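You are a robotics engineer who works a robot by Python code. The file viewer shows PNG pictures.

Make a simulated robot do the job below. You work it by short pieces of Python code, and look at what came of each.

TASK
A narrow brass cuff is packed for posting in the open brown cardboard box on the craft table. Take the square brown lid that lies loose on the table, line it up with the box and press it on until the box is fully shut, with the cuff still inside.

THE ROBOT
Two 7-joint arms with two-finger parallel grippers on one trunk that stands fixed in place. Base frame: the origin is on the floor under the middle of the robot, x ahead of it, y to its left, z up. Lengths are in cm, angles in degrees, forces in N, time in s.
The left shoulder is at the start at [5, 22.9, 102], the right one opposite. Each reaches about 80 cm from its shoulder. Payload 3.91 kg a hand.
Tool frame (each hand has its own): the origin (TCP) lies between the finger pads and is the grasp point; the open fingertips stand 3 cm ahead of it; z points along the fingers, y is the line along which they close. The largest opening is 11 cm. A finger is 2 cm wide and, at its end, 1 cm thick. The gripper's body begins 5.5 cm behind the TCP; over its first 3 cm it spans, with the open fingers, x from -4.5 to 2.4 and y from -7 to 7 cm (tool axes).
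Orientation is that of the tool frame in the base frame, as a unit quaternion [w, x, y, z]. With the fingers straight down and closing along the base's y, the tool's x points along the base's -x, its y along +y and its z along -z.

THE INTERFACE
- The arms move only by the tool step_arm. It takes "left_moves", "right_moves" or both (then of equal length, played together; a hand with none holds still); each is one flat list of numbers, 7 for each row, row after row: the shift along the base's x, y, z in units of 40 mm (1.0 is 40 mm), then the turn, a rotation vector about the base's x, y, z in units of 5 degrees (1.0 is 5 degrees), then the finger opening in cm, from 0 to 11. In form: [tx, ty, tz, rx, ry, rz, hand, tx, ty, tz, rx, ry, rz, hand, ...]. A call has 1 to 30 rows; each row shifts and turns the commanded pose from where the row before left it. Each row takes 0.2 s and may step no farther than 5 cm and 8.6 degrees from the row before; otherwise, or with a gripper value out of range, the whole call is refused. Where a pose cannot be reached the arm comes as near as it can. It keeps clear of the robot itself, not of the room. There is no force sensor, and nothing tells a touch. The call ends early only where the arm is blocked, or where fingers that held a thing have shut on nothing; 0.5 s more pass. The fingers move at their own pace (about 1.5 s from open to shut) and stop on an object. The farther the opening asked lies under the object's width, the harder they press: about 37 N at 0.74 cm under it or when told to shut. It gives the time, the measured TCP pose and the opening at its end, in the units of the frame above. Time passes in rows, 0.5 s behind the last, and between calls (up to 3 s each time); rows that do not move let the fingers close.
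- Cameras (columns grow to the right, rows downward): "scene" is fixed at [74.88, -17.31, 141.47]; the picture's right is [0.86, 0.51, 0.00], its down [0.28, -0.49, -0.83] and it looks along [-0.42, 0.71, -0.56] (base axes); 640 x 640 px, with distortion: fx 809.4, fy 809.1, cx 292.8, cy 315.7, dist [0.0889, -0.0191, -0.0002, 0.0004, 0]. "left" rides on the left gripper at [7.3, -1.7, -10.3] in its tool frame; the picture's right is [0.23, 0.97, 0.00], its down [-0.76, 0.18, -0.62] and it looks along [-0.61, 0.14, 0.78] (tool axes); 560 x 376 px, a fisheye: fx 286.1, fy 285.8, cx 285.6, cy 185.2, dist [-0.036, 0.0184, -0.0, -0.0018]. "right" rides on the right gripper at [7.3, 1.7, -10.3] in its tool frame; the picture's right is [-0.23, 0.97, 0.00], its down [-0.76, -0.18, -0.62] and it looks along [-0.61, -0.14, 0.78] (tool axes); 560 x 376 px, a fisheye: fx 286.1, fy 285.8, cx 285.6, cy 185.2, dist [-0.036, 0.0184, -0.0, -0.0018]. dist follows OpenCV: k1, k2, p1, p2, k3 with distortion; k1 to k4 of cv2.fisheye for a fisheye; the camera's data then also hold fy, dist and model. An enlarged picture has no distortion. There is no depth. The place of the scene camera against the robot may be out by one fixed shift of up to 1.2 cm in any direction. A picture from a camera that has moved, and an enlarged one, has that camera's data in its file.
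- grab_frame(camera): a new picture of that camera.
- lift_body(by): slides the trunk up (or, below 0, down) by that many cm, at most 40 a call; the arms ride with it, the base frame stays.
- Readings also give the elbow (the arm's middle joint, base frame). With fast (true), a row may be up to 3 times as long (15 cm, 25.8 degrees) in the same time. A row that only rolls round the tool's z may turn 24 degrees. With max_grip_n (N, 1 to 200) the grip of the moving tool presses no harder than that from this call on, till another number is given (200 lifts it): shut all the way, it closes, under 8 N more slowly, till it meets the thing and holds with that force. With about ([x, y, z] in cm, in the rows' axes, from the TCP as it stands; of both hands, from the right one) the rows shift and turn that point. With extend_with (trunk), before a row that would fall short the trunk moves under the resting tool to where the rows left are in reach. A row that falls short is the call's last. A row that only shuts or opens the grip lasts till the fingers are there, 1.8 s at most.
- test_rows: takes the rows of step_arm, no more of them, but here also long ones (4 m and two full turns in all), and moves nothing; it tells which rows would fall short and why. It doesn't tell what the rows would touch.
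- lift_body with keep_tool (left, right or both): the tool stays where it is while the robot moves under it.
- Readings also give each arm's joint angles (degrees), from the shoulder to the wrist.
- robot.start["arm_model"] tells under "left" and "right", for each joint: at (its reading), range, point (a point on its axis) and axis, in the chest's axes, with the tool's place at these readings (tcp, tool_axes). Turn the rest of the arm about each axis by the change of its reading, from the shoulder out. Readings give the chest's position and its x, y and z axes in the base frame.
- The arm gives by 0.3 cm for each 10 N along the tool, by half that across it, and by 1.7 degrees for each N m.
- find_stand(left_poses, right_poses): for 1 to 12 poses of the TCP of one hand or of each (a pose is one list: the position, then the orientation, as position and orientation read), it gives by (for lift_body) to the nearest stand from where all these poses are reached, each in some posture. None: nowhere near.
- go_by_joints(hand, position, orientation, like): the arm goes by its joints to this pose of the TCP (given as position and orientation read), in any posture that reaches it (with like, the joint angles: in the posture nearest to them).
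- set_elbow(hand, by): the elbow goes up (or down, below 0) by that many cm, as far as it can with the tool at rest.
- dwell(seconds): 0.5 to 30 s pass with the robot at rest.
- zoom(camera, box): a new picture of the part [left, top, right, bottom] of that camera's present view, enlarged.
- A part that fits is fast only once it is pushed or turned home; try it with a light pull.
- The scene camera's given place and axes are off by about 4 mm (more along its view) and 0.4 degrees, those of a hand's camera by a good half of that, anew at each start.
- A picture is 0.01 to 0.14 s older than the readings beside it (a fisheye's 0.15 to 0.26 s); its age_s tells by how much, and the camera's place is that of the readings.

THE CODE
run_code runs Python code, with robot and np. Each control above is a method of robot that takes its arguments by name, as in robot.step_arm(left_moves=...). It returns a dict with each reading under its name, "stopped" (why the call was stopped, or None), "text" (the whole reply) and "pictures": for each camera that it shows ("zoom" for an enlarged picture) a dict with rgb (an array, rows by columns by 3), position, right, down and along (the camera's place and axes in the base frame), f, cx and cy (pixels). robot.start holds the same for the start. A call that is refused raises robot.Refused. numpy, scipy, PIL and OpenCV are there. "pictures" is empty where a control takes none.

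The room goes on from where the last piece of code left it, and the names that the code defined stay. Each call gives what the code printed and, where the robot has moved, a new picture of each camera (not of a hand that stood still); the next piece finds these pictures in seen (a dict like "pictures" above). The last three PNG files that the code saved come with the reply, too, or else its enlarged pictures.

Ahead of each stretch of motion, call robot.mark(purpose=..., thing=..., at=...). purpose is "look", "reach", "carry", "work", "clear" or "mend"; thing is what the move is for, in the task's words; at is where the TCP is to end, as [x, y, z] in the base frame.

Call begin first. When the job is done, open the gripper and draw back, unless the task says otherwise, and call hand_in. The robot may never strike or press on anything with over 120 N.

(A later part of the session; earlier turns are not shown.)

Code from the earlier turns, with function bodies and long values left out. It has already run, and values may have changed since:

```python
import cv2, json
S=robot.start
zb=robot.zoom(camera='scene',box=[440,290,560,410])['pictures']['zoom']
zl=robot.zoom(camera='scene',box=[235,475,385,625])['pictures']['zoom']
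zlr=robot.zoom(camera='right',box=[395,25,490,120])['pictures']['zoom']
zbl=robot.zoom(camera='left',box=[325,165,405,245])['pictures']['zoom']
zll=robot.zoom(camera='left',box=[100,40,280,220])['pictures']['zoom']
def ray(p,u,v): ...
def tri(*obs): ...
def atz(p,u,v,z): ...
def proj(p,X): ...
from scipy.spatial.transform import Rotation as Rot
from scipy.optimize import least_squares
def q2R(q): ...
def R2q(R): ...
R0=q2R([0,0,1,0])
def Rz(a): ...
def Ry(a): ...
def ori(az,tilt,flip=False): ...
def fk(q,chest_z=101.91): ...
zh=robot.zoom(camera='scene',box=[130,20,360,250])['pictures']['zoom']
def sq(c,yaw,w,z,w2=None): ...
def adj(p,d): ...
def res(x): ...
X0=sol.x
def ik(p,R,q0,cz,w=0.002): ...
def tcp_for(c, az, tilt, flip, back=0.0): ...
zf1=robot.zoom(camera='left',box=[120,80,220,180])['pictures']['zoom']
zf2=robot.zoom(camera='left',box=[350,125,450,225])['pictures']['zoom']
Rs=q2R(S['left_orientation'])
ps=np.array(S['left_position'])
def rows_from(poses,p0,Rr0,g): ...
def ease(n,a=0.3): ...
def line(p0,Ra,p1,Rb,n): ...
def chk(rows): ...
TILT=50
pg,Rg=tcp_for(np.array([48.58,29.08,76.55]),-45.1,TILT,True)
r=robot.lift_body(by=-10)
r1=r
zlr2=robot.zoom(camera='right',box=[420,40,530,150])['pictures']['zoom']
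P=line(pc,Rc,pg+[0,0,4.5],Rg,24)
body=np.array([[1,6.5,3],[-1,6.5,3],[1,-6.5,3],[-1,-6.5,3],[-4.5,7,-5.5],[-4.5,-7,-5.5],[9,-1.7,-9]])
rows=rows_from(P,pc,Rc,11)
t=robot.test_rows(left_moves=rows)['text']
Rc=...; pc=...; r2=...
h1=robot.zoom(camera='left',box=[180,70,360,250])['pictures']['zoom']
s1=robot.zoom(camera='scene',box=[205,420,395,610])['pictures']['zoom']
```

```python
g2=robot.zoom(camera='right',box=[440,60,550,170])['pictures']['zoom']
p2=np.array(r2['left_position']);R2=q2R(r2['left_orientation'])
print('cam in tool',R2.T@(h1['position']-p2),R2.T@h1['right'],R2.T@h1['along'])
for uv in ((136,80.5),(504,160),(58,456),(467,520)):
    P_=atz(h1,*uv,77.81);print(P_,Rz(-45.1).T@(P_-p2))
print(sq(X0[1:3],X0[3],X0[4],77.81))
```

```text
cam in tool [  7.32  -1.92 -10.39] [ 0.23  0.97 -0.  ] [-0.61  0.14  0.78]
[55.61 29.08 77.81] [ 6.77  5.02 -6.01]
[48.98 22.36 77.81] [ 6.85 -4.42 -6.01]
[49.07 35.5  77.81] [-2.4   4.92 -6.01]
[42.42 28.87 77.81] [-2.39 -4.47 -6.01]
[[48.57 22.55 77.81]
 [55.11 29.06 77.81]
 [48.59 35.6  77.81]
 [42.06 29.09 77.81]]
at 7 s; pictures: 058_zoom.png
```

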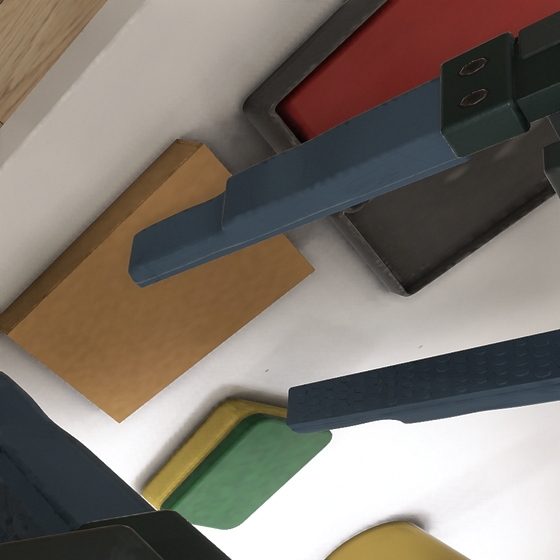

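```python
from scipy.ndimage import map_coordinates, gaussian_filter
def edge(p,a,b,hw=5,t0=0.1,t1=0.9,n=40):
    im=gaussian_filter(p['rgb'].astype(float),(0.8,0.8,0));a=np.array(a,float);b=np.array(b,float)
    d=(b-a)/np.linalg.norm(b-a);nn=np.array([-d[1],d[0]]);ss=np.arange(-hw,hw+.01,0.25);pts=[]
    for t in np.linspace(t0,t1,n):
        c=a+(b-a)*t;xy=c+ss[:,None]*nn
        v=np.stack([map_coordinates(im[...,k],[xy[:,1],xy[:,0]],order=1,mode='nearest') for k in range(3)],1)
        g=np.linalg.norm(np.gradient(v,axis=0),axis=1);i=g.argmax();m=(np.abs(ss-ss[i])<1.3)
        pts.append(c+nn*(ss[m]*g[m]**2).sum()/(g[m]**2).sum())
    pts=np.array(pts,np.float32);vx,vy,x_,y_=cv2.fitLine(pts,cv2.DIST_WELSCH,0.7,0.01,0.01).ravel()
    o=np.array([x_,y_],float);v=np.array([vx,vy],float)
    return o+v*((a+(b-a)*t0-o)@v),o+v*((a+(b-a)*t1-o)@v)
def camadj(p,m,n):
    # m: mount error in camera axes; n: pose noise in base axes
    C=np.stack([p['right'],p['down'],p['along']],1)
    C2=Rot.from_rotvec(np.radians(n[3:])).as_matrix()@C@Rot.from_rotvec(np.radians(m[3:])).as_matrix()
    return dict(position=np.array(p['position'])+C@m[:3]+n[:3],right=C2[:,0],down=C2[:,1],along=C2[:,2],f=p['f'],cx=p['cx'],cy=p['cy'])
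PAR={};OBS=[]
def par(n,v,s): PAR[n]=dict(v=np.array(v,float).ravel(),mu=np.array(v,float).ravel(),s=np.ones(np.size(v))*s)
par('zt',[76.3],10);par('lid',[48.6,29.1,45],10);par('ld',[9.25,1.55],10);par('box',[54.3,68.8,-4.6],10);par('bd',[8.7,3.6],10)
par('fin',[0.95,5.6,2.8],[0.1,0.1,0.3])
par('mS',np.zeros(6),[.7,.7,.8,.3,.3,.3]);par('mL',np.zeros(6),[.15,.15,.2,.17,.17,.17]);par('mR',np.zeros(6),[.15,.15,.2,.17,.17,.17])
par('nS',np.zeros(6),1e-3)
NS=[.1,.1,.1,.12,.12,.12]
for n in('nL0','nR0','nR1','nL2','nR2','t0','t2'):par(n,np.zeros(6),NS)
TP={'t0':(ps,Rs),'t2':(p2,R2)}
def tool(V,k):
    p,R=TP[k];return p+V[k][:3],Rot.from_rotvec(np.radians(V[k][3:])).as_matrix()@R
def pt(V,name):
    k=name[0]
    if k=='LT':return sq(V['lid'],V['lid'][2],V['ld'][0],V['zt'][0]+V['ld'][1])[name[1]]
    if k=='LB':return sq(V['lid'],V['lid'][2],V['ld'][0],V['zt'][0])[name[1]]
    if k=='BT':return sq(V['box'],V['box'][2],V['bd'][0],V['zt'][0]+V['bd'][1])[name[1]]
    if k=='BB':return sq(V['box'],V['box'][2],V['bd'][0],V['zt'][0])[name[1]]
    if k=='F':
        p,R=tool(V,name[1]);return p+R@(V['fin']*[name[2],name[3],1])
    return pt2(V,name)
def P_(pic,m,n,name,uv,s=1.2):OBS.append(('p',pic,m,n,name,np.array(uv,float),s))
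def E_(pic,m,n,na,nb,a,b,s=0.5,**k):OBS.append(('e',pic,m,n,(na,nb),np.array(edge(pic,a,b,**k)),s))
def solve(verbose=True):
    ks=list(PAR);ix=np.cumsum([0]+[len(PAR[k]['v']) for k in ks])
    def un(x):return {k:x[ix[i]:ix[i+1]] for i,k in enumerate(ks)}
    mu=np.concatenate([PAR[k]['mu'] for k in ks]);sg=np.concatenate([PAR[k]['s'] for k in ks])
    def f(x):
        V=un(x);r=[];cc={};pp={}
        def g(n):
            if n not in pp:pp[n]=pt(V,n)
            return pp[n]
        for t,pic,m,n,name,uv,s in OBS:
            if id(pic) not in cc:cc[id(pic)]=camadj(pic,V[m],V[n])
            c=cc[id(pic)]
            if t=='p':r.extend((proj(c,g(name))[0]-uv)/s)
            else:
                a,b=proj(c,np.array([g(name[0]),g(name[1])]));d=(b-a)/np.linalg.norm(b-a);r.extend((uv-a)@np.array([-d[1],d[0]])/s)
        return np.r_[r,(x-mu)/sg]
    so=least_squares(f,np.concatenate([PAR[k]['v'] for k in ks]),loss='soft_l1',f_scale=2.0,x_scale=np.minimum(sg,0.3),max_nfev=25)
    V=un(so.x);sd=un(np.sqrt(np.diag(np.linalg.inv(so.jac.T@so.jac))))
    for k in ks:
        PAR[k]['v']=V[k].copy()
        if verbose:print(k,V[k],sd[k])
    rr=so.fun[:2*len(OBS)].reshape(-1,2);print('rms',rr.std())
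    for o,e in zip(OBS,rr):
        if np.abs(e).max()>3:print('  big',o[3],o[4],e)
    return V
def quad(pic,m,n,k,c):
    for i in range(4):E_(pic,m,n,(k,i),(k,(i+1)%4),c[i],c[(i+1)%4],hw=3)
quad(zl,'mS','nS','LT',[(161,502),(568,416),(446,112),(72,185)])
E_(zl,'mS','nS',('LB',0),('LB',1),(163,548),(565,461),hw=3);E_(zl,'mS','nS',('LB',0),('LB',3),(163,548),(74,229),hw=3)
quad(zlr,'mR','nR0','LT',[(66,389),(209,501),(415,308),(270,159)]);E_(zlr,'mR','nR0',('LB',0),('LB',3),(51,377),(248,154),hw=3)
quad(zlr2,'mR','nR1','LT',[(67,392),(189,488),(403,321),(279,183)]);E_(zlr2,'mR','nR1',('LB',0),('LB',3),(50,379),(252,177),hw=3)
for nm,uv in ((('LT',3),(203,236)),(('LT',0),(101,316)),(('LB',3),(215,226))):P_(zll,'mL','nL0',nm,uv)
for nm,uv in ((('LT',3),(166,156)),(('LB',3),(188,138)),(('LT',2),(385,380)),(('LB',2),(398,359))):P_(zf1,'mL','nL0',nm,uv,1.5)
for nm,uv in zip([('BT',0),('BT',1),('BT',2),('BT',3),('BB',0),('BB',1),('BB',2)],[(81,287),(428,412),(569,233),(235,120),(66,405),(408,535),(546,355)]):P_(zb,'mS','nS',nm,uv)
for nm,uv in zip([('BT',0),('BT',1),('BT',2),('BB',0),('BB',1)],[(248,188),(104,414),(379,476),(222,101),(85,325)]):P_(zbl,'mL','nL0',nm,uv)
E_(h1,'mL','nL2',('LT',0),('LT',1),(504,160),(136,80.5));E_(h1,'mL','nL2',('LT',1),('LT',2),(136,80.5),(58,456));E_(h1,'mL','nL2',('LT',0),('LT',3),(504,160),(467,520))
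for nm,uv in ((('LT',0),(8,334)),(('LT',1),(120,423)),(('LT',2),(315,269)),(('LT',3),(203,144)),(('LB',3),(178,139))):P_(g2,'mR','nR2',nm,uv)
for pic,m,n,t,l in ((g2,'mR','nR2','t2',[(-1,-1,288,389),(1,-1,287,423),(1,1,139,288)]),(s1,'mS','nS','t2',[(1,1,154,361),(1,-1,529,288)]),
   (zf1,'mL','nL0','t0',[(1,-1,372,187),(-1,-1,373,335)]),(zf2,'mL','nL0','t0',[(1,1,193,152),(-1,1,123,283)]),(zh,'mS','nS','t0',[(-1,-1,295,603),(-1,1,451,487),(1,1,411,478)]),(h1,'mL','nL2','t2',[(1,-1,19,115),(-1,-1,19,219)])):
    for sx,sy,u_,v_ in l:P_(pic,m,n,('F',t,sx,sy),(u_,v_),2.5)
V=solve()
```

```text
zt [76.35] [0.14]
lid [48.71 29.07 45.12] [0.08 0.08 0.11]
ld [9.24 1.56] [0.03 0.01]
box [54.28 68.72 -4.42] [0.11 0.14 0.15]
bd [8.68 3.56] [0.03 0.03]
fin [0.96 5.58 2.73] [0.02 0.03 0.13]
mS [ 0.11  0.8   0.56  0.26 -0.54 -0.03] [0.18 0.18 0.25 0.09 0.12 0.08]
mL [-0.    0.05  0.21 -0.12  0.06 -0.03] [0.09 0.09 0.12 0.12 0.12 0.11]
mR [-0.02  0.17 -0.13 -0.07 -0.05  0.1 ] [0.11 0.11 0.13 0.12 0.12 0.12]
nS [ 0.  0. -0.  0.  0.  0.] [0. 0. 0. 0. 0. 0.]
nL0 [-0.01 -0.1  -0.   -0.07 -0.02  0.12] [0.08 0.1  0.08 0.1  0.11 0.11]
nR0 [ 0.07  0.11  0.    0.04 -0.06  0.01] [0.08 0.08 0.08 0.1  0.1  0.09]
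nR1 [-0.02 -0.02  0.05  0.   -0.   -0.  ] [0.07 0.07 0.08 0.1  0.1  0.09]
nL2 [-0.1  -0.06 -0.06  0.02  0.02 -0.14] [0.09 0.09 0.08 0.11 0.11 0.11]
nR2 [-0.02 -0.11  0.02 -0.04  0.02 -0.06] [0.08 0.09 0.08 0.11 0.1  0.11]
t0 [ 0.04  0.19 -0.01  0.03 -0.01 -0.02] [0.07 0.08 0.08 0.12 0.12 0.11]
t2 [ 0.03  0.03  0.02  0.01 -0.01  0.01] [0.07 0.07 0.08 0.12 0.12 0.12]
rms 0.810482395372758
  big nS ('F', 't2', 1, -1) [ 5.95 -1.93]
at 7 s; pictures: none, as the robot has not moved
```

```python
Rg=ori(-44.95,TILT,True);pg=np.array([47.69,30.08,79.2])
P=line(pc,Rc,pg,Rg,7)
rows=rows_from(P,pc,Rc,[11,11,11,11,11,10.7,10.4])+[0,0,0,0,0,0,0.0]
robot.mark(purpose='reach',thing='square brown lid',at=[float(v) for v in pg])
r3=robot.step_arm(left_moves=rows,max_grip_n=25);print(r3['text']);pc,Rc=P[-1]
h3=robot.zoom(camera='left',box=[165,45,385,265])['pictures']['zoom']
s3=robot.zoom(camera='scene',box=[230,465,390,625])['pictures']['zoom']
g3=robot.zoom(camera='right',box=[420,40,530,150])['pictures']['zoom']
```

```text
clock: 9.5
left_position: [47.61, 30.1, 79.44]
left_orientation: [0.161, 0.836, -0.349, 0.392]
left_width: 9.26
left_joint angles: [-22.4, 112.5, 8.4, 113.7, 140.1, -23.6, 134.1]
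left_elbow: [11.47, 51.35, 102.48]
right_position: [41.15, 6.24, 95.15]
right_orientation: [0.0, 0.0, 1.0, 0.0]
right_width: 11.03
right_joint angles: [105.8, -2.0, -67.4, 72.6, 99.7, -115.3, 80.0]
right_elbow: [34.66, -20.04, 100.6]
left joints allow a turn about the tool's z of: [320.0, -50.0]
trunk travel left (down, up): [-14.0, 36.3]
chest position: [0.11, 0.06, 91.87]
chest axes: [[1.0, 0.0, 0.0], [0.0, 1.0, 0.0], [0.0, 0.0, 1.0]]
at 10 s; pictures: scene, left, 060_zoom.png, 061_zoom.png, 062_zoom.png
```

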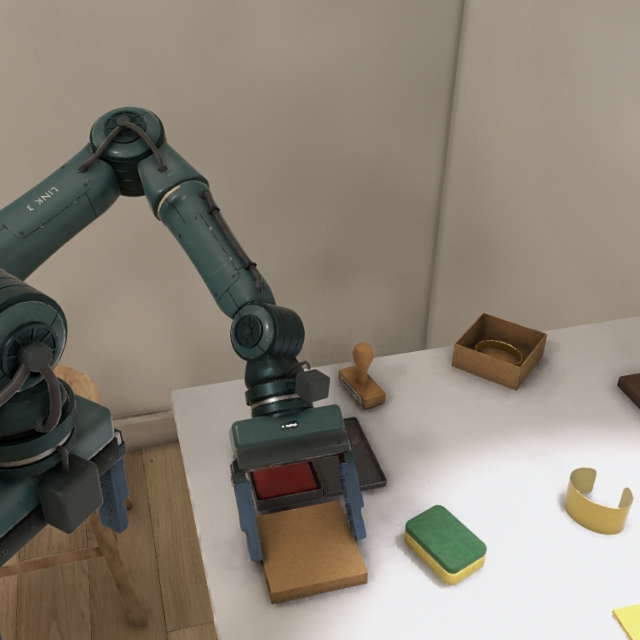

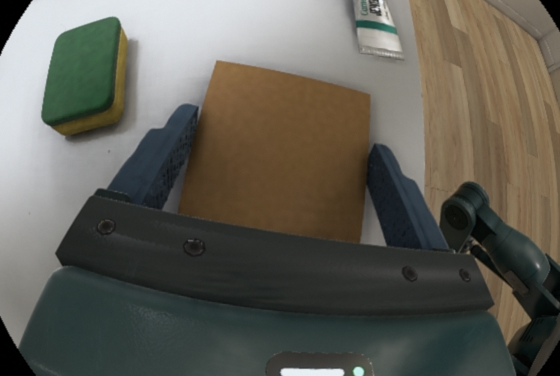

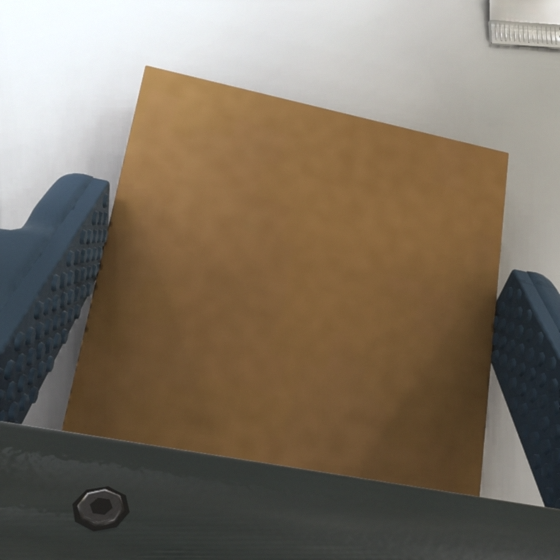

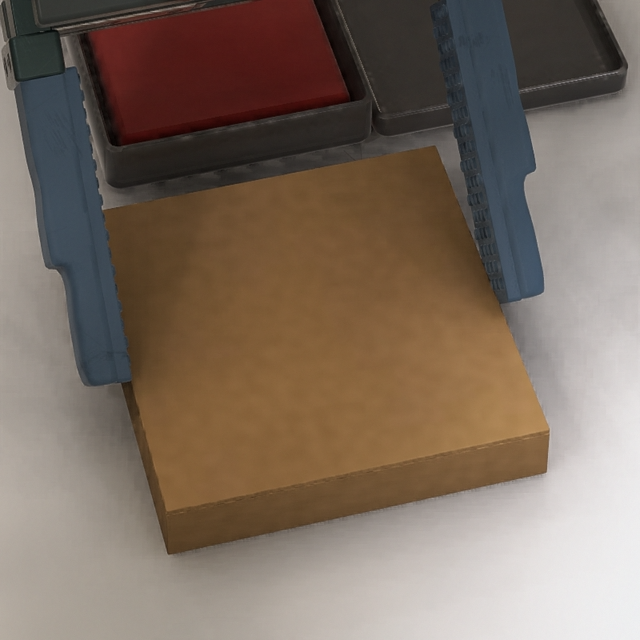

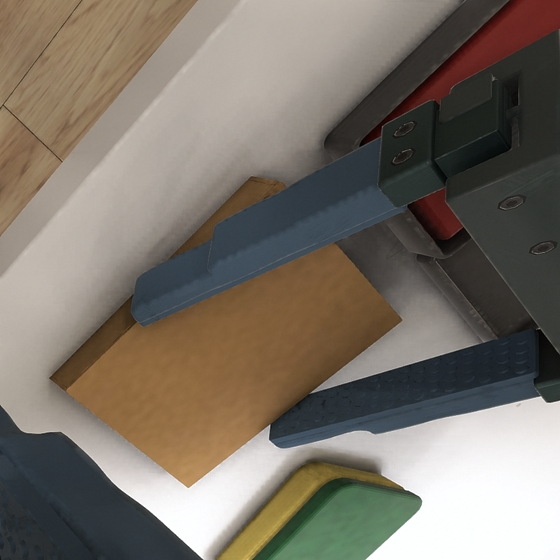

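```python
def bez(C,n):
    C=np.array(C,float);t=np.linspace(0,1,400)[:,None]
    B_=(1-t)**3*C[0]+3*t*(1-t)**2*C[1]+3*t*t*(1-t)*C[2]+t**3*C[3]
    s=np.r_[0,np.cumsum(np.linalg.norm(np.diff(B_,axis=0),axis=1))];s/=s[-1];e=ease(n)
    return np.stack([np.interp(e,s,B_[:,k]) for k in range(3)],1),e
pw=np.array([50.4,55.8,87.0])
pts,e=bez([pc,pc+[0,0,8],pc+[0.3,3,8.3],pw],18)
P=[(p,ori(-44.95+(44.95-4.4)*np.clip((s-0.1)/0.9,0,1),TILT,True)) for p,s in zip(pts,e)]
rows=rows_from(P,pc,Rc,0.0);chk(rows)
Rb=ori(-4.4,TILT,True);pb=np.array([52.8,68.83,81.4])
t=robot.test_rows(left_moves=rows_from(P+[(pb+[0,0,4],Rb),(pb+[0.3,0.3,-1],Rb)],pc,Rc,0.0))['text'];print(t)
if t.startswith('every'):
    robot.mark(purpose='carry',thing='square brown lid',at=[float(v) for v in pb+[0,0,1.5]])
    r4=robot.step_arm(left_moves=rows);print(r4['text']);pc,Rc=P[-1]
    print(pc,R2q(Rc))
    h4=robot.zoom(camera='left',box=[165,45,385,265])['pictures']['zoom']
```

```text
rows 18 max step 2.4410123026686734 3.575837742504418
every row is in reach
clock: 13.4
left_position: [50.28, 55.84, 86.92]
left_orientation: [0.015, 0.906, -0.034, 0.422]
left_width: 9.26
left_joint angles: [-1.3, 118.2, -16.6, 88.6, 142.5, -27.6, 150.6]
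left_elbow: [7.26, 50.11, 106.03]
right_position: [41.16, 6.24, 95.13]
right_orientation: [0.0, 0.0, 1.0, 0.0]
right_width: 11.03
right_joint angles: [105.6, -1.9, -67.5, 72.9, 99.6, -115.1, 80.1]
right_elbow: [34.51, -20.24, 100.94]
left joints allow a turn about the tool's z of: [340.0, -30.0]
trunk travel left (down, up): [-14.0, 36.3]
chest position: [0.03, -0.03, 92.08]
chest axes: [[1.0, 0.0, -0.0001], [0.0, 1.0, 0.0], [0.0001, 0.0, 1.0]]
[50.4 55.8 87. ] [0.016223389148601525, 0.905639762439899, -0.03479117030329553, 0.4223067567553985]
at 13 s; pictures: scene, left, 066_zoom.png
```

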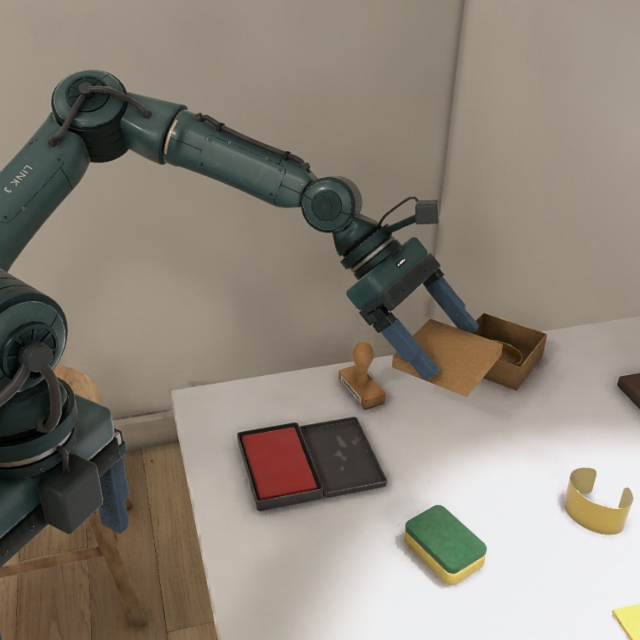

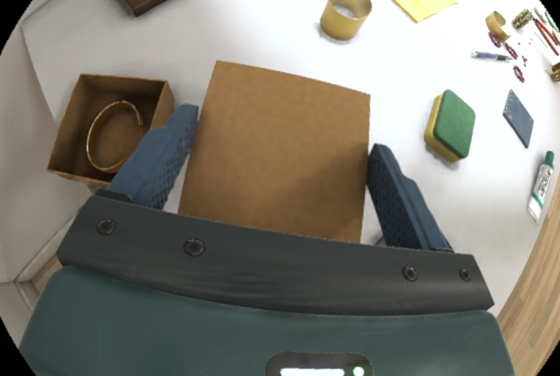

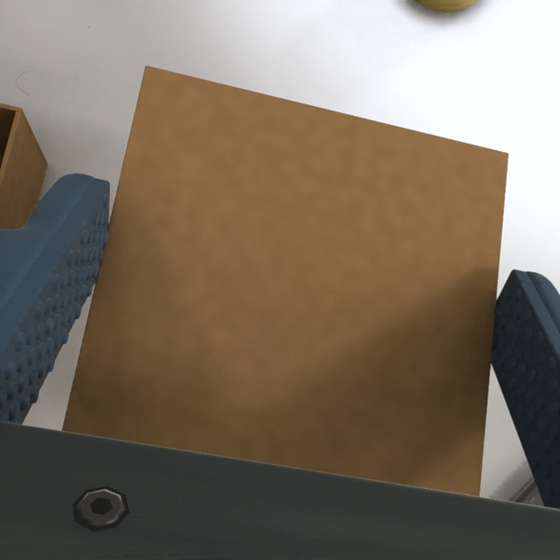

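```python
hb4=robot.zoom(camera='left',box=[40,55,185,200])['pictures']['zoom']
s4=robot.zoom(camera='scene',box=[385,275,555,445])['pictures']['zoom']
print({a:b for a,b in hb4.items() if a!='rgb'})
p3=np.array(r3['left_position']);R3=q2R(r3['left_orientation']);p4=np.array(r4['left_position']);R4=q2R(r4['left_orientation'])
print(R3.T@(h3['position']-p3),R4.T@(h4['position']-p4))
for r_ in (S,r1,r2,r3,r4):
    a,b,_=fk(r_['left_joint angles'],r_['chest position'][2]);print(a,r_['left_position'])
print(proj(camadj(hb4,V['mL'],np.zeros(6)),np.array([pt(V,('BT',i)) for i in range(4)]+[pt(V,('BB',1))])))
```

```text
{'position': array([47.14, 57.85, 99.29]), 'right': array([ 0.07, -0.98,  0.17]), 'down': array([-0.98, -0.11, -0.18]), 'along': array([ 0.2 , -0.16, -0.97]), 'f': 571.5, 'cx': 770.6, 'cy': 463.8, 'age_s': 0.235}
[  7.32  -1.76 -10.33] [  7.36  -1.79 -10.47]
[ 31.77  47.65 103.83] [31.65, 47.54, 103.78]
[31.75 47.67 94.05] [31.75, 47.67, 93.86]
[47.3  30.3  83.84] [47.28, 30.33, 83.82]
[47.58 30.09 79.39] [47.61, 30.1, 79.44]
[50.27 55.88 87.04] [50.28, 55.84, 86.92]
[[454.23 473.04]
 [520.55 229.21]
 [243.12 165.22]
 [142.19 420.1 ]
 [542.46 279.91]]
at 13 s; pictures: 068_zoom.png, 069_zoom.png
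```

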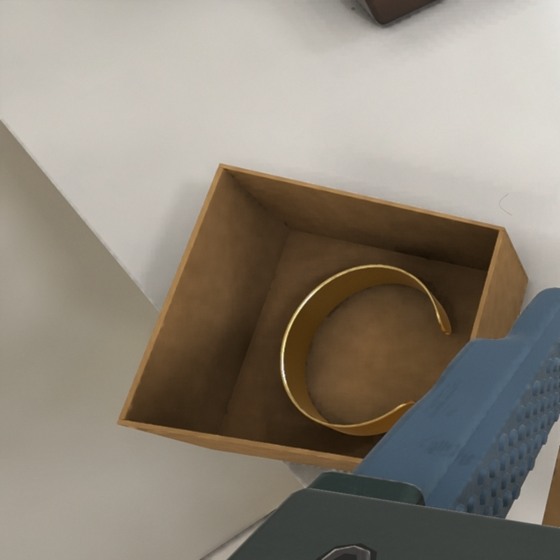

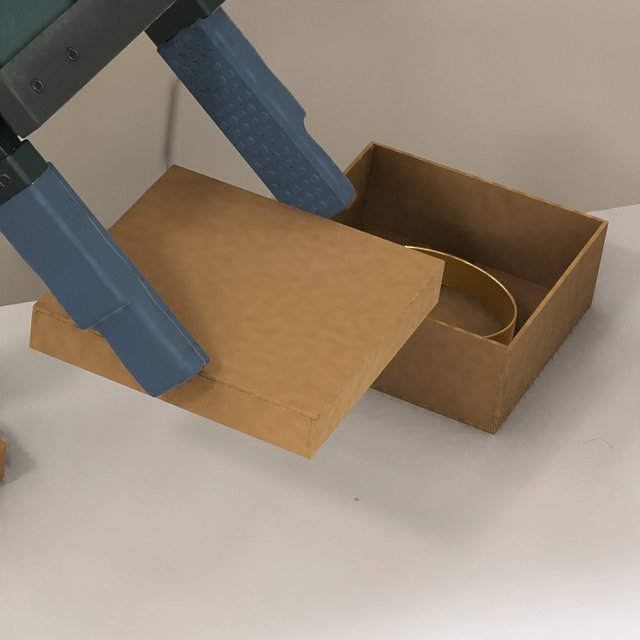

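```python
CM=np.array([7.3,-1.7,-10.33])
CA=Rs.T@np.stack([zbl['right'],zbl['down'],zbl['along']],1)
def avgpose(r_,pic):
    Ra=q2R(r_['left_orientation']);Rb_=np.stack([pic['right'],pic['down'],pic['along']],1)@CA.T
    a,Rf,_=fk(r_['left_joint angles'],101.95 if r_ is S else 91.98+(0 if abs(r_['chest position'][2]-91.98)<0.3 else r_['chest position'][2]-91.98))
    R=Rot.from_matrix([Ra,Rb_,Rf]).mean().as_matrix()
    return (np.array(r_['left_position'])+a+pic['position']-R@CM)/3,R
def tie(pic,k):
    p,R=TP[k];C=R@CA
    pic['tied']=dict(position=p+R@CM,right=C[:,0],down=C[:,1],along=C[:,2],pivot=p);pic['k']=k
def camadj(p,m,n):
    b=p.get('tied',p);C=np.stack([b['right'],b['down'],b['along']],1);pos=np.array(b['position']);pv=b.get('pivot',pos)
    Rn=Rot.from_rotvec(np.radians(n[3:])).as_matrix()
    C2=Rn@C@Rot.from_rotvec(np.radians(m[3:])).as_matrix()
    return dict(position=pv+Rn@(pos+C@m[:3]-pv)+n[:3],right=C2[:,0],down=C2[:,1],along=C2[:,2],f=p['f'],cx=p['cx'],cy=p['cy'])
TP['t0']=avgpose(S,zbl);TP['t2']=avgpose(r2,h1);TP['t3']=avgpose(r3,h3);TP['t4']=avgpose(r4,h4)
NT=[.07,.07,.07,.12,.12,.12]
for k in('t0','t2','t3','t4'):par(k,np.zeros(6),NT)
for pic in(zll,zf1,zf2,zbl):tie(pic,'t0')
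tie(h1,'t2');tie(h3,'t3');tie(h4,'t4');tie(hb4,'t4')
OBS[:]=[(o[0],o[1],o[2],o[1].get('k',o[3]),*o[4:]) for o in OBS if not(o[1] is s1 and o[4]==('F','t2',1,-1))]
PAR.pop('nL0',0);PAR.pop('nL2',0)
RH=ori(0,TILT,True).T   # level frame in tool axes
par('hold',[1.5,0,-3.0,0,0,0],[1,0.1,1,1,1,0.3])
def lidpose(V,k):
    p,R=tool(V,k);A=R@RH;h=V['hold']
    return p+A@h[:3],A@Rot.from_rotvec(np.radians(h[3:])).as_matrix()
def pt2(V,name):
    c,A=lidpose(V,name[0][2:])
    return c+A@sq((0,0),0,V['ld'][0],V['ld'][1] if name[0][1]=='T' else 0)[name[1]]
def extra(V):
    return [(pt2(V,('HBt3',i))[2]-V['zt'][0])/0.01 for i in range(3)]
import inspect
def solve(verbose=True):
    ks=list(PAR);ix=np.cumsum([0]+[len(PAR[k]['v']) for k in ks])
    def un(x):return {k:x[ix[i]:ix[i+1]] for i,k in enumerate(ks)}
    mu=np.concatenate([PAR[k]['mu'] for k in ks]);sg=np.concatenate([PAR[k]['s'] for k in ks])
    def f(x):
        V=un(x);r=[];cc={};pp={}
        def g(n):
            if n not in pp:pp[n]=pt(V,n)
            return pp[n]
        for t,pic,m,n,name,uv,s in OBS:
            if id(pic) not in cc:cc[id(pic)]=camadj(pic,V[m],V[n])
            c=cc[id(pic)]
            if t=='p':r.extend((proj(c,g(name))[0]-uv)/s)
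            else:
                a,b=proj(c,np.array([g(name[0]),g(name[1])]));d=(b-a)/np.linalg.norm(b-a);r.extend((uv-a)@np.array([-d[1],d[0]])/s)
        return np.r_[r,extra(V),(x-mu)/sg]
    so=least_squares(f,np.concatenate([PAR[k]['v'] for k in ks]),loss='soft_l1',f_scale=2.0,x_scale=np.minimum(sg,0.3),max_nfev=25)
    global COV,XS,UN
    COV=np.linalg.inv(so.jac.T@so.jac);XS=so.x;UN=un
    V=un(so.x);sd=un(np.sqrt(np.diag(COV)))
    for k in ks:
        PAR[k]['v']=V[k].copy()
        if verbose:print(k,V[k],sd[k])
    rr=so.fun[:2*len(OBS)].reshape(-1,2);print('rms',rr.std())
    for o,e in zip(OBS,rr):
        if np.abs(e).max()>2.5:print('  big',o[3],o[4],e)
    return V
# held lid corners: 0 back-right,1 front-right,2 front-left,3 back-left
for pic,k in((h3,'t3'),(h4,'t4')):
    T='HT'+k
    E_(pic,'mL',k,(T,1),(T,2),(508,153),(146,66));E_(pic,'mL',k,(T,2),(T,3),(146,66),(63,430),hw=3);E_(pic,'mL',k,(T,1),(T,0),(508,153),(480,495),hw=3)
for nm,uv in((('HTt3',1),(167,512)),(('HTt3',2),(549,430)),(('HTt3',3),(435,146)),(('HBt3',1),(168,554)),(('HBt3',2),(547,472))):P_(s3,'mS','nS',nm,uv)
for nm,uv in((('HTt3',1),(66,391)),(('HTt3',2),(188,488)),(('HTt3',3),(402,320)),(('HBt3',1),(49,378)),(('HBt3',0),(251,176))):P_(g3,'mR','nR2',nm,uv)
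for nm,uv in((('HTt4',0),(33,307)),(('HTt4',1),(315,419)),(('HTt4',2),(444,261)),(('HTt4',3),(173,164)),(('HBt4',0),(29,346)),(('HBt4',1),(310,458)),(('HBt4',2),(438,300)),(('BT',3),(372,141)),(('BT',2),(608,221)),(('BT',1),(508,347)),(('BB',1),(494,434))):P_(s4,'mS','nS',nm,uv)
for nm,uv in((('BT',1),(504,227)),(('BT',2),(220,163)),(('BT',3),(117,423)),(('BB',1),(527,278))):P_(hb4,'mL','t4',nm,uv)
E_(hb4,'mL','t4',('BT',1),('BT',2),(504,227),(220,163),hw=2.5);E_(hb4,'mL','t4',('BT',2),('BT',3),(220,163),(117,423),hw=2.5)
P_(h4,'mL','t4',('BT',1),(22,108));P_(h4,'mL','t4',('BB',1),(47,163))
V=solve()
print(lidpose(V,'t4'))
```

```text
zt [76.35] [0.1]
lid [48.69 29.16 45.17] [0.07 0.06 0.1 ]
ld [9.24 1.55] [0.02 0.01]
box [54.22 69.   -4.19] [0.09 0.09 0.12]
bd [8.71 3.57] [0.03 0.02]
fin [0.96 5.61 2.74] [0.02 0.02 0.1 ]
mS [-0.08  0.96  0.65  0.39 -0.42 -0.18] [0.15 0.15 0.21 0.08 0.1  0.07]
mL [-0.15  0.06  0.18 -0.17  0.47 -0.1 ] [0.04 0.07 0.08 0.09 0.11 0.08]
mR [ 0.04  0.15 -0.11 -0.06 -0.01  0.09] [0.1  0.1  0.12 0.12 0.11 0.11]
nS [-0. -0. -0.  0.  0.  0.] [0. 0. 0. 0. 0. 0.]
nR0 [ 0.08  0.12 -0.    0.04 -0.06  0.02] [0.08 0.08 0.08 0.1  0.1  0.09]
nR1 [-0.02 -0.    0.04 -0.   -0.    0.01] [0.07 0.07 0.08 0.1  0.1  0.09]
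nR2 [-0.02 -0.1   0.02 -0.02  0.03 -0.07] [0.08 0.08 0.08 0.1  0.1  0.1 ]
t0 [-0.07  0.01  0.04 -0.07  0.05  0.11] [0.06 0.06 0.06 0.09 0.1  0.09]
t2 [-0.02  0.11 -0.08  0.1  -0.05 -0.1 ] [0.04 0.05 0.05 0.12 0.11 0.09]
t3 [ 0.   -0.02 -0.05 -0.04  0.05  0.06] [0.04 0.05 0.05 0.11 0.1  0.1 ]
t4 [ 0.07 -0.1   0.07 -0.24  0.07 -0.06] [0.05 0.07 0.05 0.13 0.1  0.09]
hold [ 1.42  0.03 -3.07 -0.15  0.08  0.19] [0.07 0.01 0.08 0.11 0.11 0.09]
rms 0.7040581418928326
  big nS ('BT', 1) [2.75 0.91]
  big nS ('BB', 2) [-1.48 -2.94]
  big nS ('HBt4', 2) [-0.91  2.74]
(array([51.73, 55.7 , 83.97]), array([[ 1.  ,  0.07,  0.  ],
       [-0.07,  1.  ,  0.  ],
       [-0.  , -0.01,  1.  ]]))
at 13 s; pictures: none, as the robot has not moved
```

```python
def goal(V,k,zb_):
    c,A=lidpose(V,k);p,R=tool(V,k)
    dR=Rz(V['box'][2])@A.T;ct=np.array([V['box'][0],V['box'][1],zb_])
    return ct+dR@(p-c)-p,dR
rim=V['zt'][0]+V['bd'][1]
dp,dR=goal(V,'t4',rim+0.7);print(dp,np.degrees(Rot.from_matrix(dR).as_rotvec()))
pe=pc+dp;Re=Rot.from_rotvec(Rot.from_matrix(dR).as_rotvec()*0.6).as_matrix()@Rc
pts,e=bez([pc,pc+[1.1,6,0],pe+[0,0,3.0],pe],13)
rv=Rot.from_matrix(Re@Rc.T).as_rotvec()
P=[(p,Rot.from_rotvec(rv*s).as_matrix()@Rc) for p,s in zip(pts,e)]
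rows=rows_from(P,pc,Rc,0.0);chk(rows)
t=robot.test_rows(left_moves=rows+[0,0,-0.8,0,0,0,0])['text'];print(t)
if t.startswith('every'):
    robot.mark(purpose='carry',thing='square brown lid',at=[float(v) for v in pe])
    r5=robot.step_arm(left_moves=rows);print(r5['text']);pc,Rc=P[-1]
    print(pc,R2q(Rc))
    h5=robot.zoom(camera='left',box=[165,45,385,265])['pictures']['zoom']
    s5=robot.zoom(camera='scene',box=[440,280,560,400])['pictures']['zoom']
```

```text
[ 2.47 13.29 -3.35] [ 0.28 -0.22 -0.05]
rows 13 max step 1.6212488436813792 0.02386050378791881
every row is in reach
clock: 16.4
left_position: [52.99, 69.04, 83.75]
left_orientation: [0.014, 0.905, -0.036, 0.424]
left_width: 9.26
left_joint angles: [-50.0, 108.4, 32.3, 45.1, 150.6, -48.8, 125.5]
left_elbow: [14.61, 51.85, 97.97]
right_position: [41.16, 6.24, 95.14]
right_orientation: [0.0, 0.0, 1.0, 0.0]
right_width: 11.03
right_joint angles: [105.6, -1.9, -67.4, 72.9, 99.6, -115.1, 80.1]
right_elbow: [34.51, -20.24, 100.94]
left joints allow a turn about the tool's z of: [300.0, -50.0]
trunk travel left (down, up): [-14.0, 36.3]
chest position: [0.02, -0.03, 92.09]
chest axes: [[1.0, 0.0, -0.0001], [0.0, 1.0, -0.0001], [0.0001, 0.0001, 1.0]]
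[52.87 69.09 83.65] [0.01493833596343278, 0.9051670491112345, -0.03565102847926579, 0.4232947713949161]
at 16 s; pictures: scene, left, 072_zoom.png, 073_zoom.png
```

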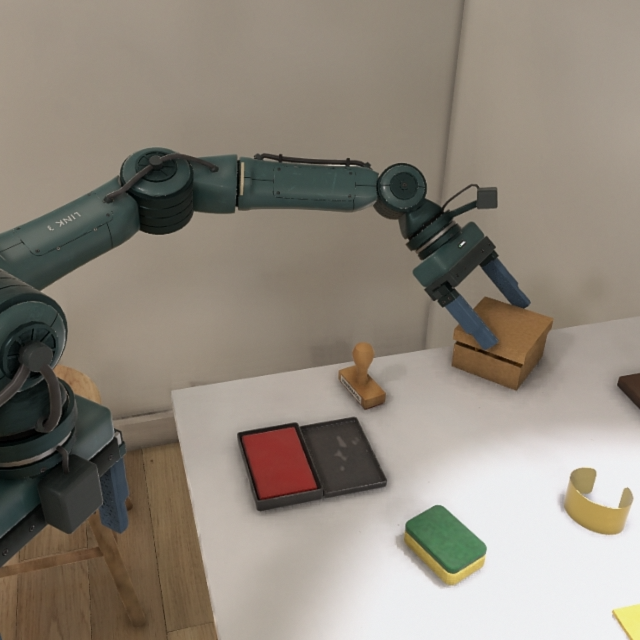

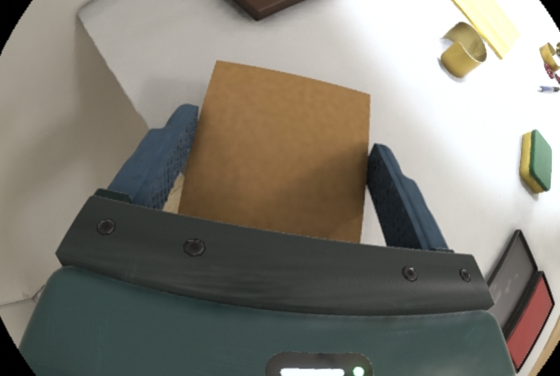

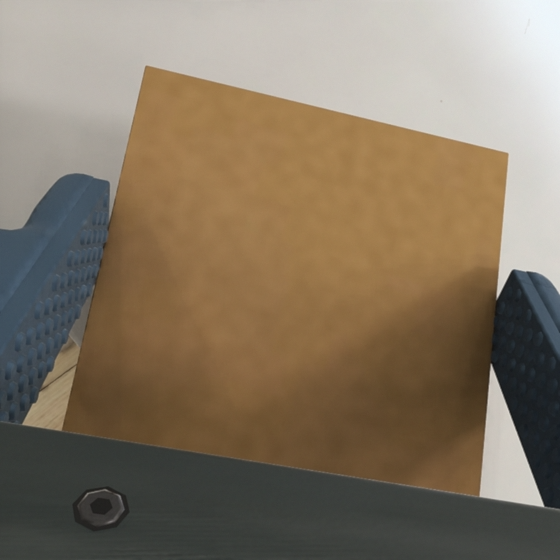

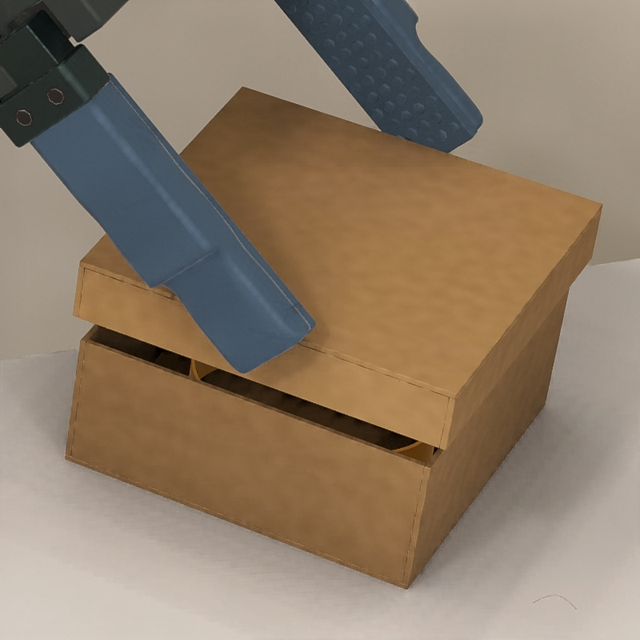

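```python
TP['t5']=avgpose(r5,h5);par('t5',np.zeros(6),NT);tie(h5,'t5');print(TP['t5'][0])
T='HTt5';Bm='HBt5'
E_(h5,'mL','t5',(T,1),(T,2),(508,153),(146,66));E_(h5,'mL','t5',(T,2),(T,3),(146,66),(63,430),hw=3);E_(h5,'mL','t5',(T,1),(T,0),(508,153),(480,495),hw=3)
c5={(T,0):(80,262),(T,1):(456,399),(T,2):(602,205),(T,3):(243,86),(Bm,0):(74,316),(Bm,1):(447,452),(Bm,2):(593,258),('BT',0):(81,340),('BT',1):(428,466),('BB',0):(66,459),('BB',1):(408,589),('BB',2):(546,404),('BT',2):(569,287)}
n0=len(OBS)
for a,b,t0,t1 in(((T,3),(T,2),0.62,0.97),((T,3),(T,2),0.03,0.35),((T,3),(T,0),0.03,0.35),((T,3),(T,0),0.88,0.98),((T,0),(Bm,0),.1,.9),((T,2),(Bm,2),.1,.9),((Bm,0),(Bm,1),0.08,0.3),((Bm,0),(Bm,1),0.52,0.9),
   (('BT',0),('BB',0),.1,.9),(('BB',0),('BB',1),.05,.95),(('BB',1),('BB',2),.05,.95),(('BT',2),('BB',2),.1,.9)):
    E_(s5,'mS','nS',a,b,c5[a],c5[b],hw=3,t0=t0,t1=t1)
for a in((T,1),(Bm,1),('BT',1),('BT',0)):P_(s5,'mS','nS',a,c5[a],1.5)
OBS[:]=[o for o in OBS if not(o[1] is zb and o[4]==('BB',2))]
cb={('BT',0):(81,287),('BT',2):(569,233),('BT',3):(235,120)}
E_(zb,'mS','nS',('BT',0),('BT',3),cb['BT',0],cb['BT',3],hw=2.5);E_(zb,'mS','nS',('BT',2),('BT',3),cb['BT',2],cb['BT',3],hw=2.0)
V=solve()
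def off(V,k):
    c,A=lidpose(V,k);return np.r_[c-[V['box'][0],V['box'][1],V['zt'][0]+V['bd'][1]],np.degrees(Rot.from_matrix(A@Rz(V['box'][2]).T).as_rotvec())]
def offsd(k):
    return np.std([off(UN(x),k) for x in np.random.multivariate_normal(XS,COV,300)],0)
print('offset',off(V,'t5'),offsd('t5'))
hx5=robot.zoom(camera='left',box=[220,0,400,120])['pictures']['zoom']
sx=robot.zoom(camera='scene',box=[520,330,640,450])['pictures']['zoom']
```

```text
[52.91 69.03 83.76]
zt [76.27] [0.1]
lid [48.72 29.15 45.15] [0.07 0.06 0.09]
ld [9.26 1.56] [0.02 0.01]
box [54.26 69.03 -4.31] [0.08 0.07 0.1 ]
bd [8.76 3.59] [0.02 0.02]
fin [0.97 5.62 2.77] [0.02 0.02 0.1 ]
mS [-0.04  1.01  0.49  0.4  -0.43 -0.14] [0.13 0.13 0.18 0.06 0.08 0.06]
mL [-0.12  0.04  0.18 -0.2   0.38 -0.1 ] [0.03 0.07 0.07 0.09 0.1  0.08]
mR [-0.02  0.16 -0.12 -0.06 -0.03  0.1 ] [0.1  0.1  0.11 0.12 0.11 0.11]
nS [ 0. -0. -0.  0.  0.  0.] [0. 0. 0. 0. 0. 0.]
nR0 [ 0.07  0.11  0.01  0.04 -0.06  0.01] [0.08 0.08 0.08 0.1  0.1  0.09]
nR1 [-0.02 -0.01  0.04 -0.01  0.    0.01] [0.07 0.07 0.08 0.1  0.1  0.09]
nR2 [-0.02 -0.11  0.01 -0.02  0.03 -0.07] [0.08 0.08 0.08 0.1  0.1  0.1 ]
t0 [-0.07  0.04  0.03 -0.05  0.08  0.13] [0.06 0.06 0.06 0.09 0.11 0.09]
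t2 [-0.02  0.11 -0.11  0.09 -0.05 -0.11] [0.04 0.05 0.05 0.12 0.11 0.09]
t3 [ 0.01 -0.01 -0.09 -0.1   0.09  0.04] [0.04 0.05 0.05 0.1  0.1  0.09]
t4 [ 0.1  -0.1   0.07 -0.3   0.14 -0.07] [0.04 0.06 0.05 0.13 0.11 0.09]
hold [ 1.45  0.03 -3.11 -0.05  0.12  0.19] [0.07 0.01 0.08 0.1  0.1  0.08]
t5 [-0.03 -0.02  0.06  0.17 -0.    0.02] [0.05 0.06 0.05 0.12 0.1  0.09]
rms 0.9101509138840976
  big t0 ('BT', 0) [ 2.65 -0.76]
  big nS ('HBt4', 2) [-1.04  2.84]
  big nS ('HTt5', 1) [-0.19 -2.62]
  big nS (('BT', 0), ('BT', 3)) [-1.86  8.54]
offset [ 0.08 -0.09  0.85  0.33 -0.09  0.13] [0.02 0.07 0.05 0.1  0.1  0.1 ]
at 16 s; pictures: 075_zoom.png, 076_zoom.png
```

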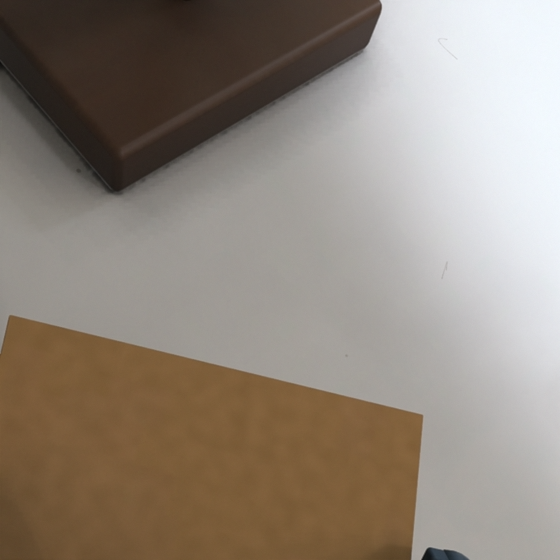

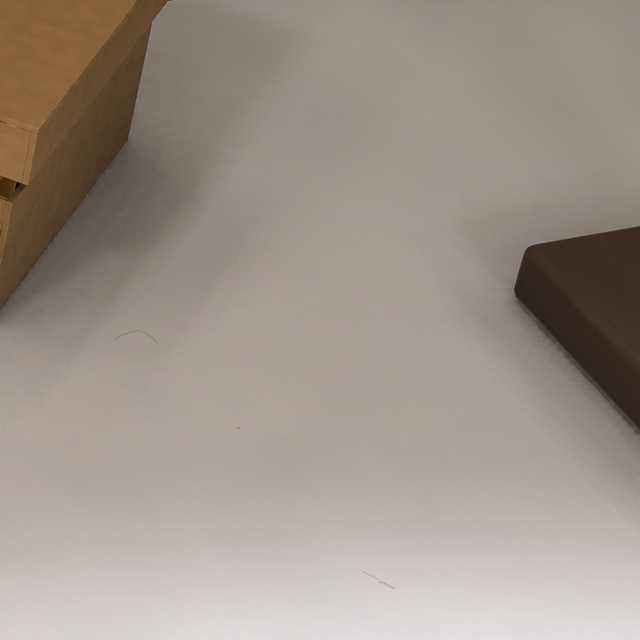

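```python
OBS[:]=[o for o in OBS if not(o[1] is zb and o[4]==(('BT',0),('BT',3)))]
_pt2=pt2
def pt2(V,name):
    if name[0]=='K':return np.r_[V[name[1]],V['zt'][0]]
    return _pt2(V,name)
def dark(p,u,v,w=4):
    g=p['rgb'].astype(float).mean(2);d=gaussian_filter(g,4)-gaussian_filter(g,1.0);u=int(round(u));v=int(round(v))
    a=d[v-w:v+w+1,u-w:u+w+1];b=np.clip(a-a.max()*.5,0,None);yy,xx=np.mgrid[-w:w+1,-w:w+1]
    return (u+(b*xx).sum()/b.sum(),v+(b*yy).sum()/b.sum()),a.max()
sxa=camadj(sx,V['mS'],np.zeros(6))
K={'k1':[(sx,dark(sx,238,428)[0],.6),(h5,dark(h5,441,101)[0],.6),(hx5,dark(hx5,347,356)[0],.6)],
   'k2':[(sx,(363,572),1.2),(hx5,(442,279),1.2)],'k3':[(sx,(394,588),1.2),(hx5,(447,261),1.2)],
   'k4':[(sx,(116,339),1.2),(hb4,(510,215),1.2),(h4,(30,95),1.2)],'k5':[(sx,(159,345),1.2),(hb4,(510,193),1.2),(h4,(26,72),1.2)]}
tie(hx5,'t5')
for k,l in K.items():
    X=atz(sxa,*l[0][1],V['zt'][0]);par(k,X[:2],10)
    for pic,uv,s in l:
        m,n=('mS','nS') if pic is sx else ('mL',pic['k'])
        print(k,X,np.array(uv),proj(camadj(pic,V[m],V[n]),X));P_(pic,m,n,('K',k),uv,s)
V=solve(False);print(V['zt'],V['box'],V['bd'],V['ld'],V['hold'],V['t5']);print('offset',off(V,'t5'),offsd('t5'))
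```

```text
k1 [64.28 63.63 76.27] [237.9  427.66] [[237.86 427.46]]
k1 [64.28 63.63 76.27] [440.76 100.72] [[440.06  98.19]]
k1 [64.28 63.63 76.27] [346.08 355.26] [[345.13 352.37]]
k2 [67.92 60.23 76.27] [363 572] [[362.98 571.81]]
k2 [67.92 60.23 76.27] [442 279] [[442.44 274.43]]
k3 [68.62 60.06 76.27] [394 588] [[393.98 587.81]]
k3 [68.62 60.06 76.27] [447 261] [[447.11 257.63]]
k4 [60.99 65.34 76.27] [116 339] [[115.95 338.79]]
k4 [60.99 65.34 76.27] [510 215] [[513.38 214.92]]
k4 [60.99 65.34 76.27] [30 95] [[31.07 94.42]]
k5 [61.91 65.63 76.27] [159 345] [[158.95 344.79]]
k5 [61.91 65.63 76.27] [510 193] [[509.48 193.7 ]]
k5 [61.91 65.63 76.27] [26 72] [[26.83 71.39]]
rms 0.7217401501398902
  big nS ('HBt4', 2) [-1.11  3.2 ]
  big nS ('HTt5', 1) [ 0.23 -2.9 ]
[76.26] [54.27 69.04 -4.26] [8.76 3.59] [9.27 1.56] [ 1.45  0.02 -3.11 -0.08  0.17  0.17] [-0.02 -0.02  0.06  0.13 -0.11  0.11]
offset [ 0.09 -0.1   0.86  0.25 -0.15  0.14] [0.01 0.03 0.02 0.1  0.1  0.1 ]
at 16 s; pictures: none, as the robot has not moved
```

```python
rim=V['zt'][0]+V['bd'][1]
dp,dR=goal(V,'t5',rim+0.15);print(dp,np.degrees(Rot.from_matrix(dR).as_rotvec()))
P=line(pc,Rc,pc+dp,dR@Rc,3)
robot.mark(purpose='carry',thing='square brown lid',at=[float(v) for v in P[-1][0]])
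r6=robot.step_arm(left_moves=rows_from(P,pc,Rc,0.0));print(r6['text']);pc,Rc=P[-1]
h6=robot.zoom(camera='left',box=[220,0,400,120])['pictures']['zoom']
s6=robot.zoom(camera='scene',box=[440,280,560,400])['pictures']['zoom']
```

```text
[-0.08  0.11 -0.71] [-0.25  0.15 -0.14]
clock: 17.5
left_position: [52.64, 69.24, 83.03]
left_orientation: [0.014, 0.905, -0.036, 0.424]
left_width: 9.26
left_joint angles: [-51.1, 108.0, 32.6, 45.1, 151.2, -48.3, 124.6]
left_elbow: [14.51, 52.12, 97.44]
right_position: [41.15, 6.24, 95.15]
right_orientation: [0.0, 0.0, 1.0, 0.0]
right_width: 11.03
right_joint angles: [105.6, -1.9, -67.4, 72.9, 99.6, -115.1, 80.1]
right_elbow: [34.51, -20.24, 100.94]
left joints allow a turn about the tool's z of: [300.0, -50.0]
trunk travel left (down, up): [-14.0, 36.3]
chest position: [0.02, -0.03, 92.09]
chest axes: [[1.0, 0.0, 0.0], [0.0, 1.0, 0.0], [0.0, 0.0, 1.0]]
at 17 s; pictures: scene, left, 078_zoom.png, 079_zoom.png
```

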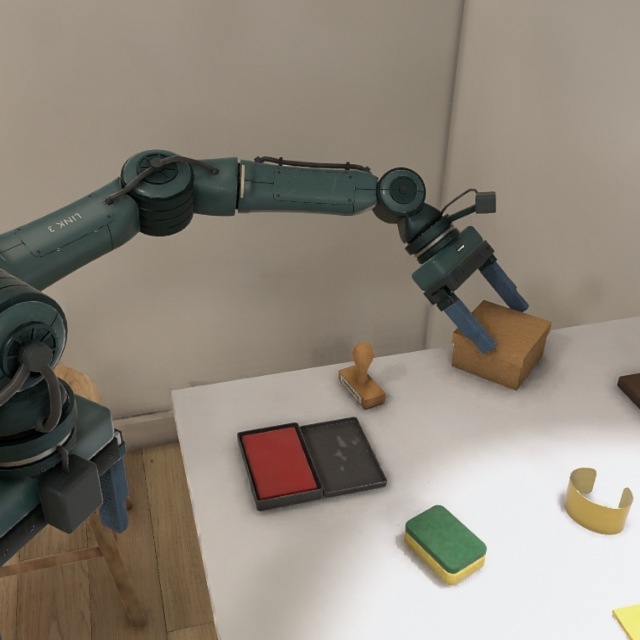

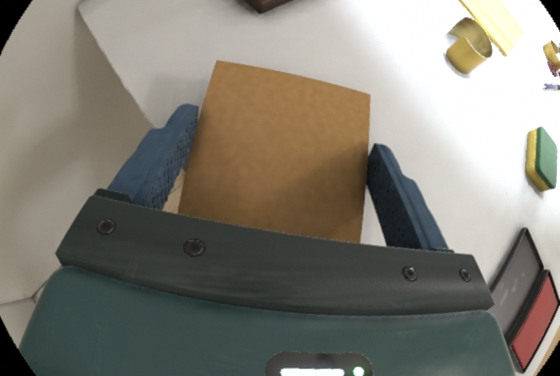

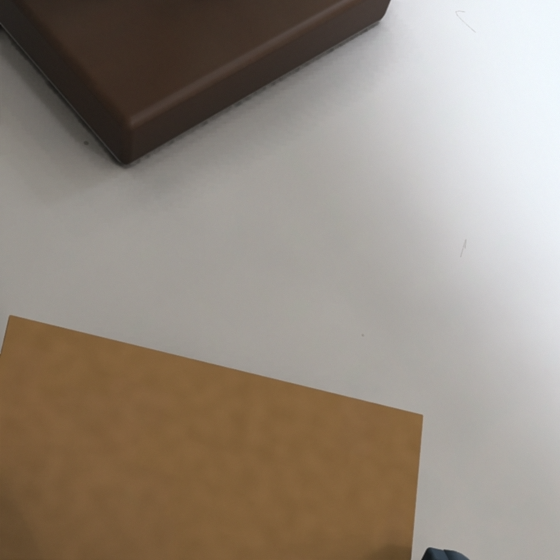

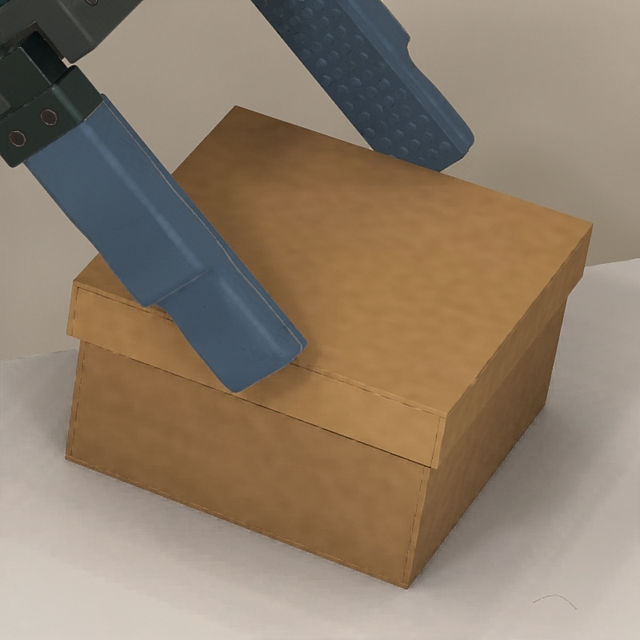

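```python
def addpose(k,r_,hp,sp,c,specks):
    TP[k]=avgpose(r_,hp);par(k,np.zeros(6),[.1,.1,.1,.15,.15,.15]);tie(hp,k)
    T='HT'+k;Bm='HB'+k
    cc=dict(zip([(T,0),(T,1),(T,2),(T,3),(Bm,0),(Bm,1),(Bm,2)],c))
    for a,b,t0,t1 in(((T,3),(T,2),0.62,0.97),((T,3),(T,2),0.03,0.35),((T,3),(T,0),0.03,0.35),((T,3),(T,0),0.88,0.98),((T,0),(Bm,0),.1,.9),((T,2),(Bm,2),.1,.9),((Bm,0),(Bm,1),0.08,0.3),((Bm,0),(Bm,1),0.52,0.9)):
        E_(sp,'mS','nS',a,b,cc[a],cc[b],hw=3,t0=t0,t1=t1)
    for kk,uv in specks.items():
        P_(hp,'mL',k,('K',kk),dark(hp,*uv)[0] if kk in('k1','k6') else uv,.6 if kk in('k1','k6') else 1.2)
uv=dark(hx5,78,171)[0];par('k6',atz(camadj(hx5,V['mL'],V['t5']),*uv,V['zt'][0])[:2],10);P_(hx5,'mL','t5',('K','k6'),uv,.6)
addpose('t6',r6,h6,s6,[(73,281),(446,417),(593,224),(235,105),(67,334),(437,470),(583,277)],{'k1':(363,335),'k2':(461,258),'k3':(466,240),'k6':(86,143)})
V=solve(False);print(TP['t6'][0],V['t6']);print('offset5',off(V,'t5'));print('offset',off(V,'t6'),offsd('t6'))
```

```text
rms 0.7070698922916502
  big nS ('HBt4', 2) [-1.09  3.12]
  big nS ('HTt5', 1) [ 0.16 -3.03]
[52.67 69.22 83.02] [0.04 0.03 0.03 0.02 0.01 0.05]
offset5 [ 0.09 -0.09  0.86  0.28 -0.23  0.13]
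offset [-0.09  0.16  0.1   0.23  0.03  0.06] [0.01 0.03 0.02 0.1  0.1  0.09]
at 17 s; pictures: none, as the robot has not moved
```

```python
P=[(pc+[0.07,-0.13,0.0],Rc)]
robot.mark(purpose='carry',thing='square brown lid',at=[float(v) for v in P[-1][0]])
r7=robot.step_arm(left_moves=rows_from(P,pc,Rc,0.0));print(r7['text'][:260]);pc,Rc=P[-1]
h7=robot.zoom(camera='left',box=[220,0,400,120])['pictures']['zoom']
s7=robot.zoom(camera='scene',box=[440,280,560,400])['pictures']['zoom']
```

```text
clock: 18.1
left_position: [52.68, 69.05, 82.96]
left_orientation: [0.016, 0.907, -0.034, 0.42]
left_width: 9.26
left_joint angles: [-50.8, 108.2, 32.3, 45.3, 151.0, -48.4, 125.2]
left_elbow: [14.51, 52.22, 97.39]
right_position: [41.15, 6.24, 95.15]
right_ori
at 18 s; pictures: scene, 082_zoom.png, 083_zoom.png
```

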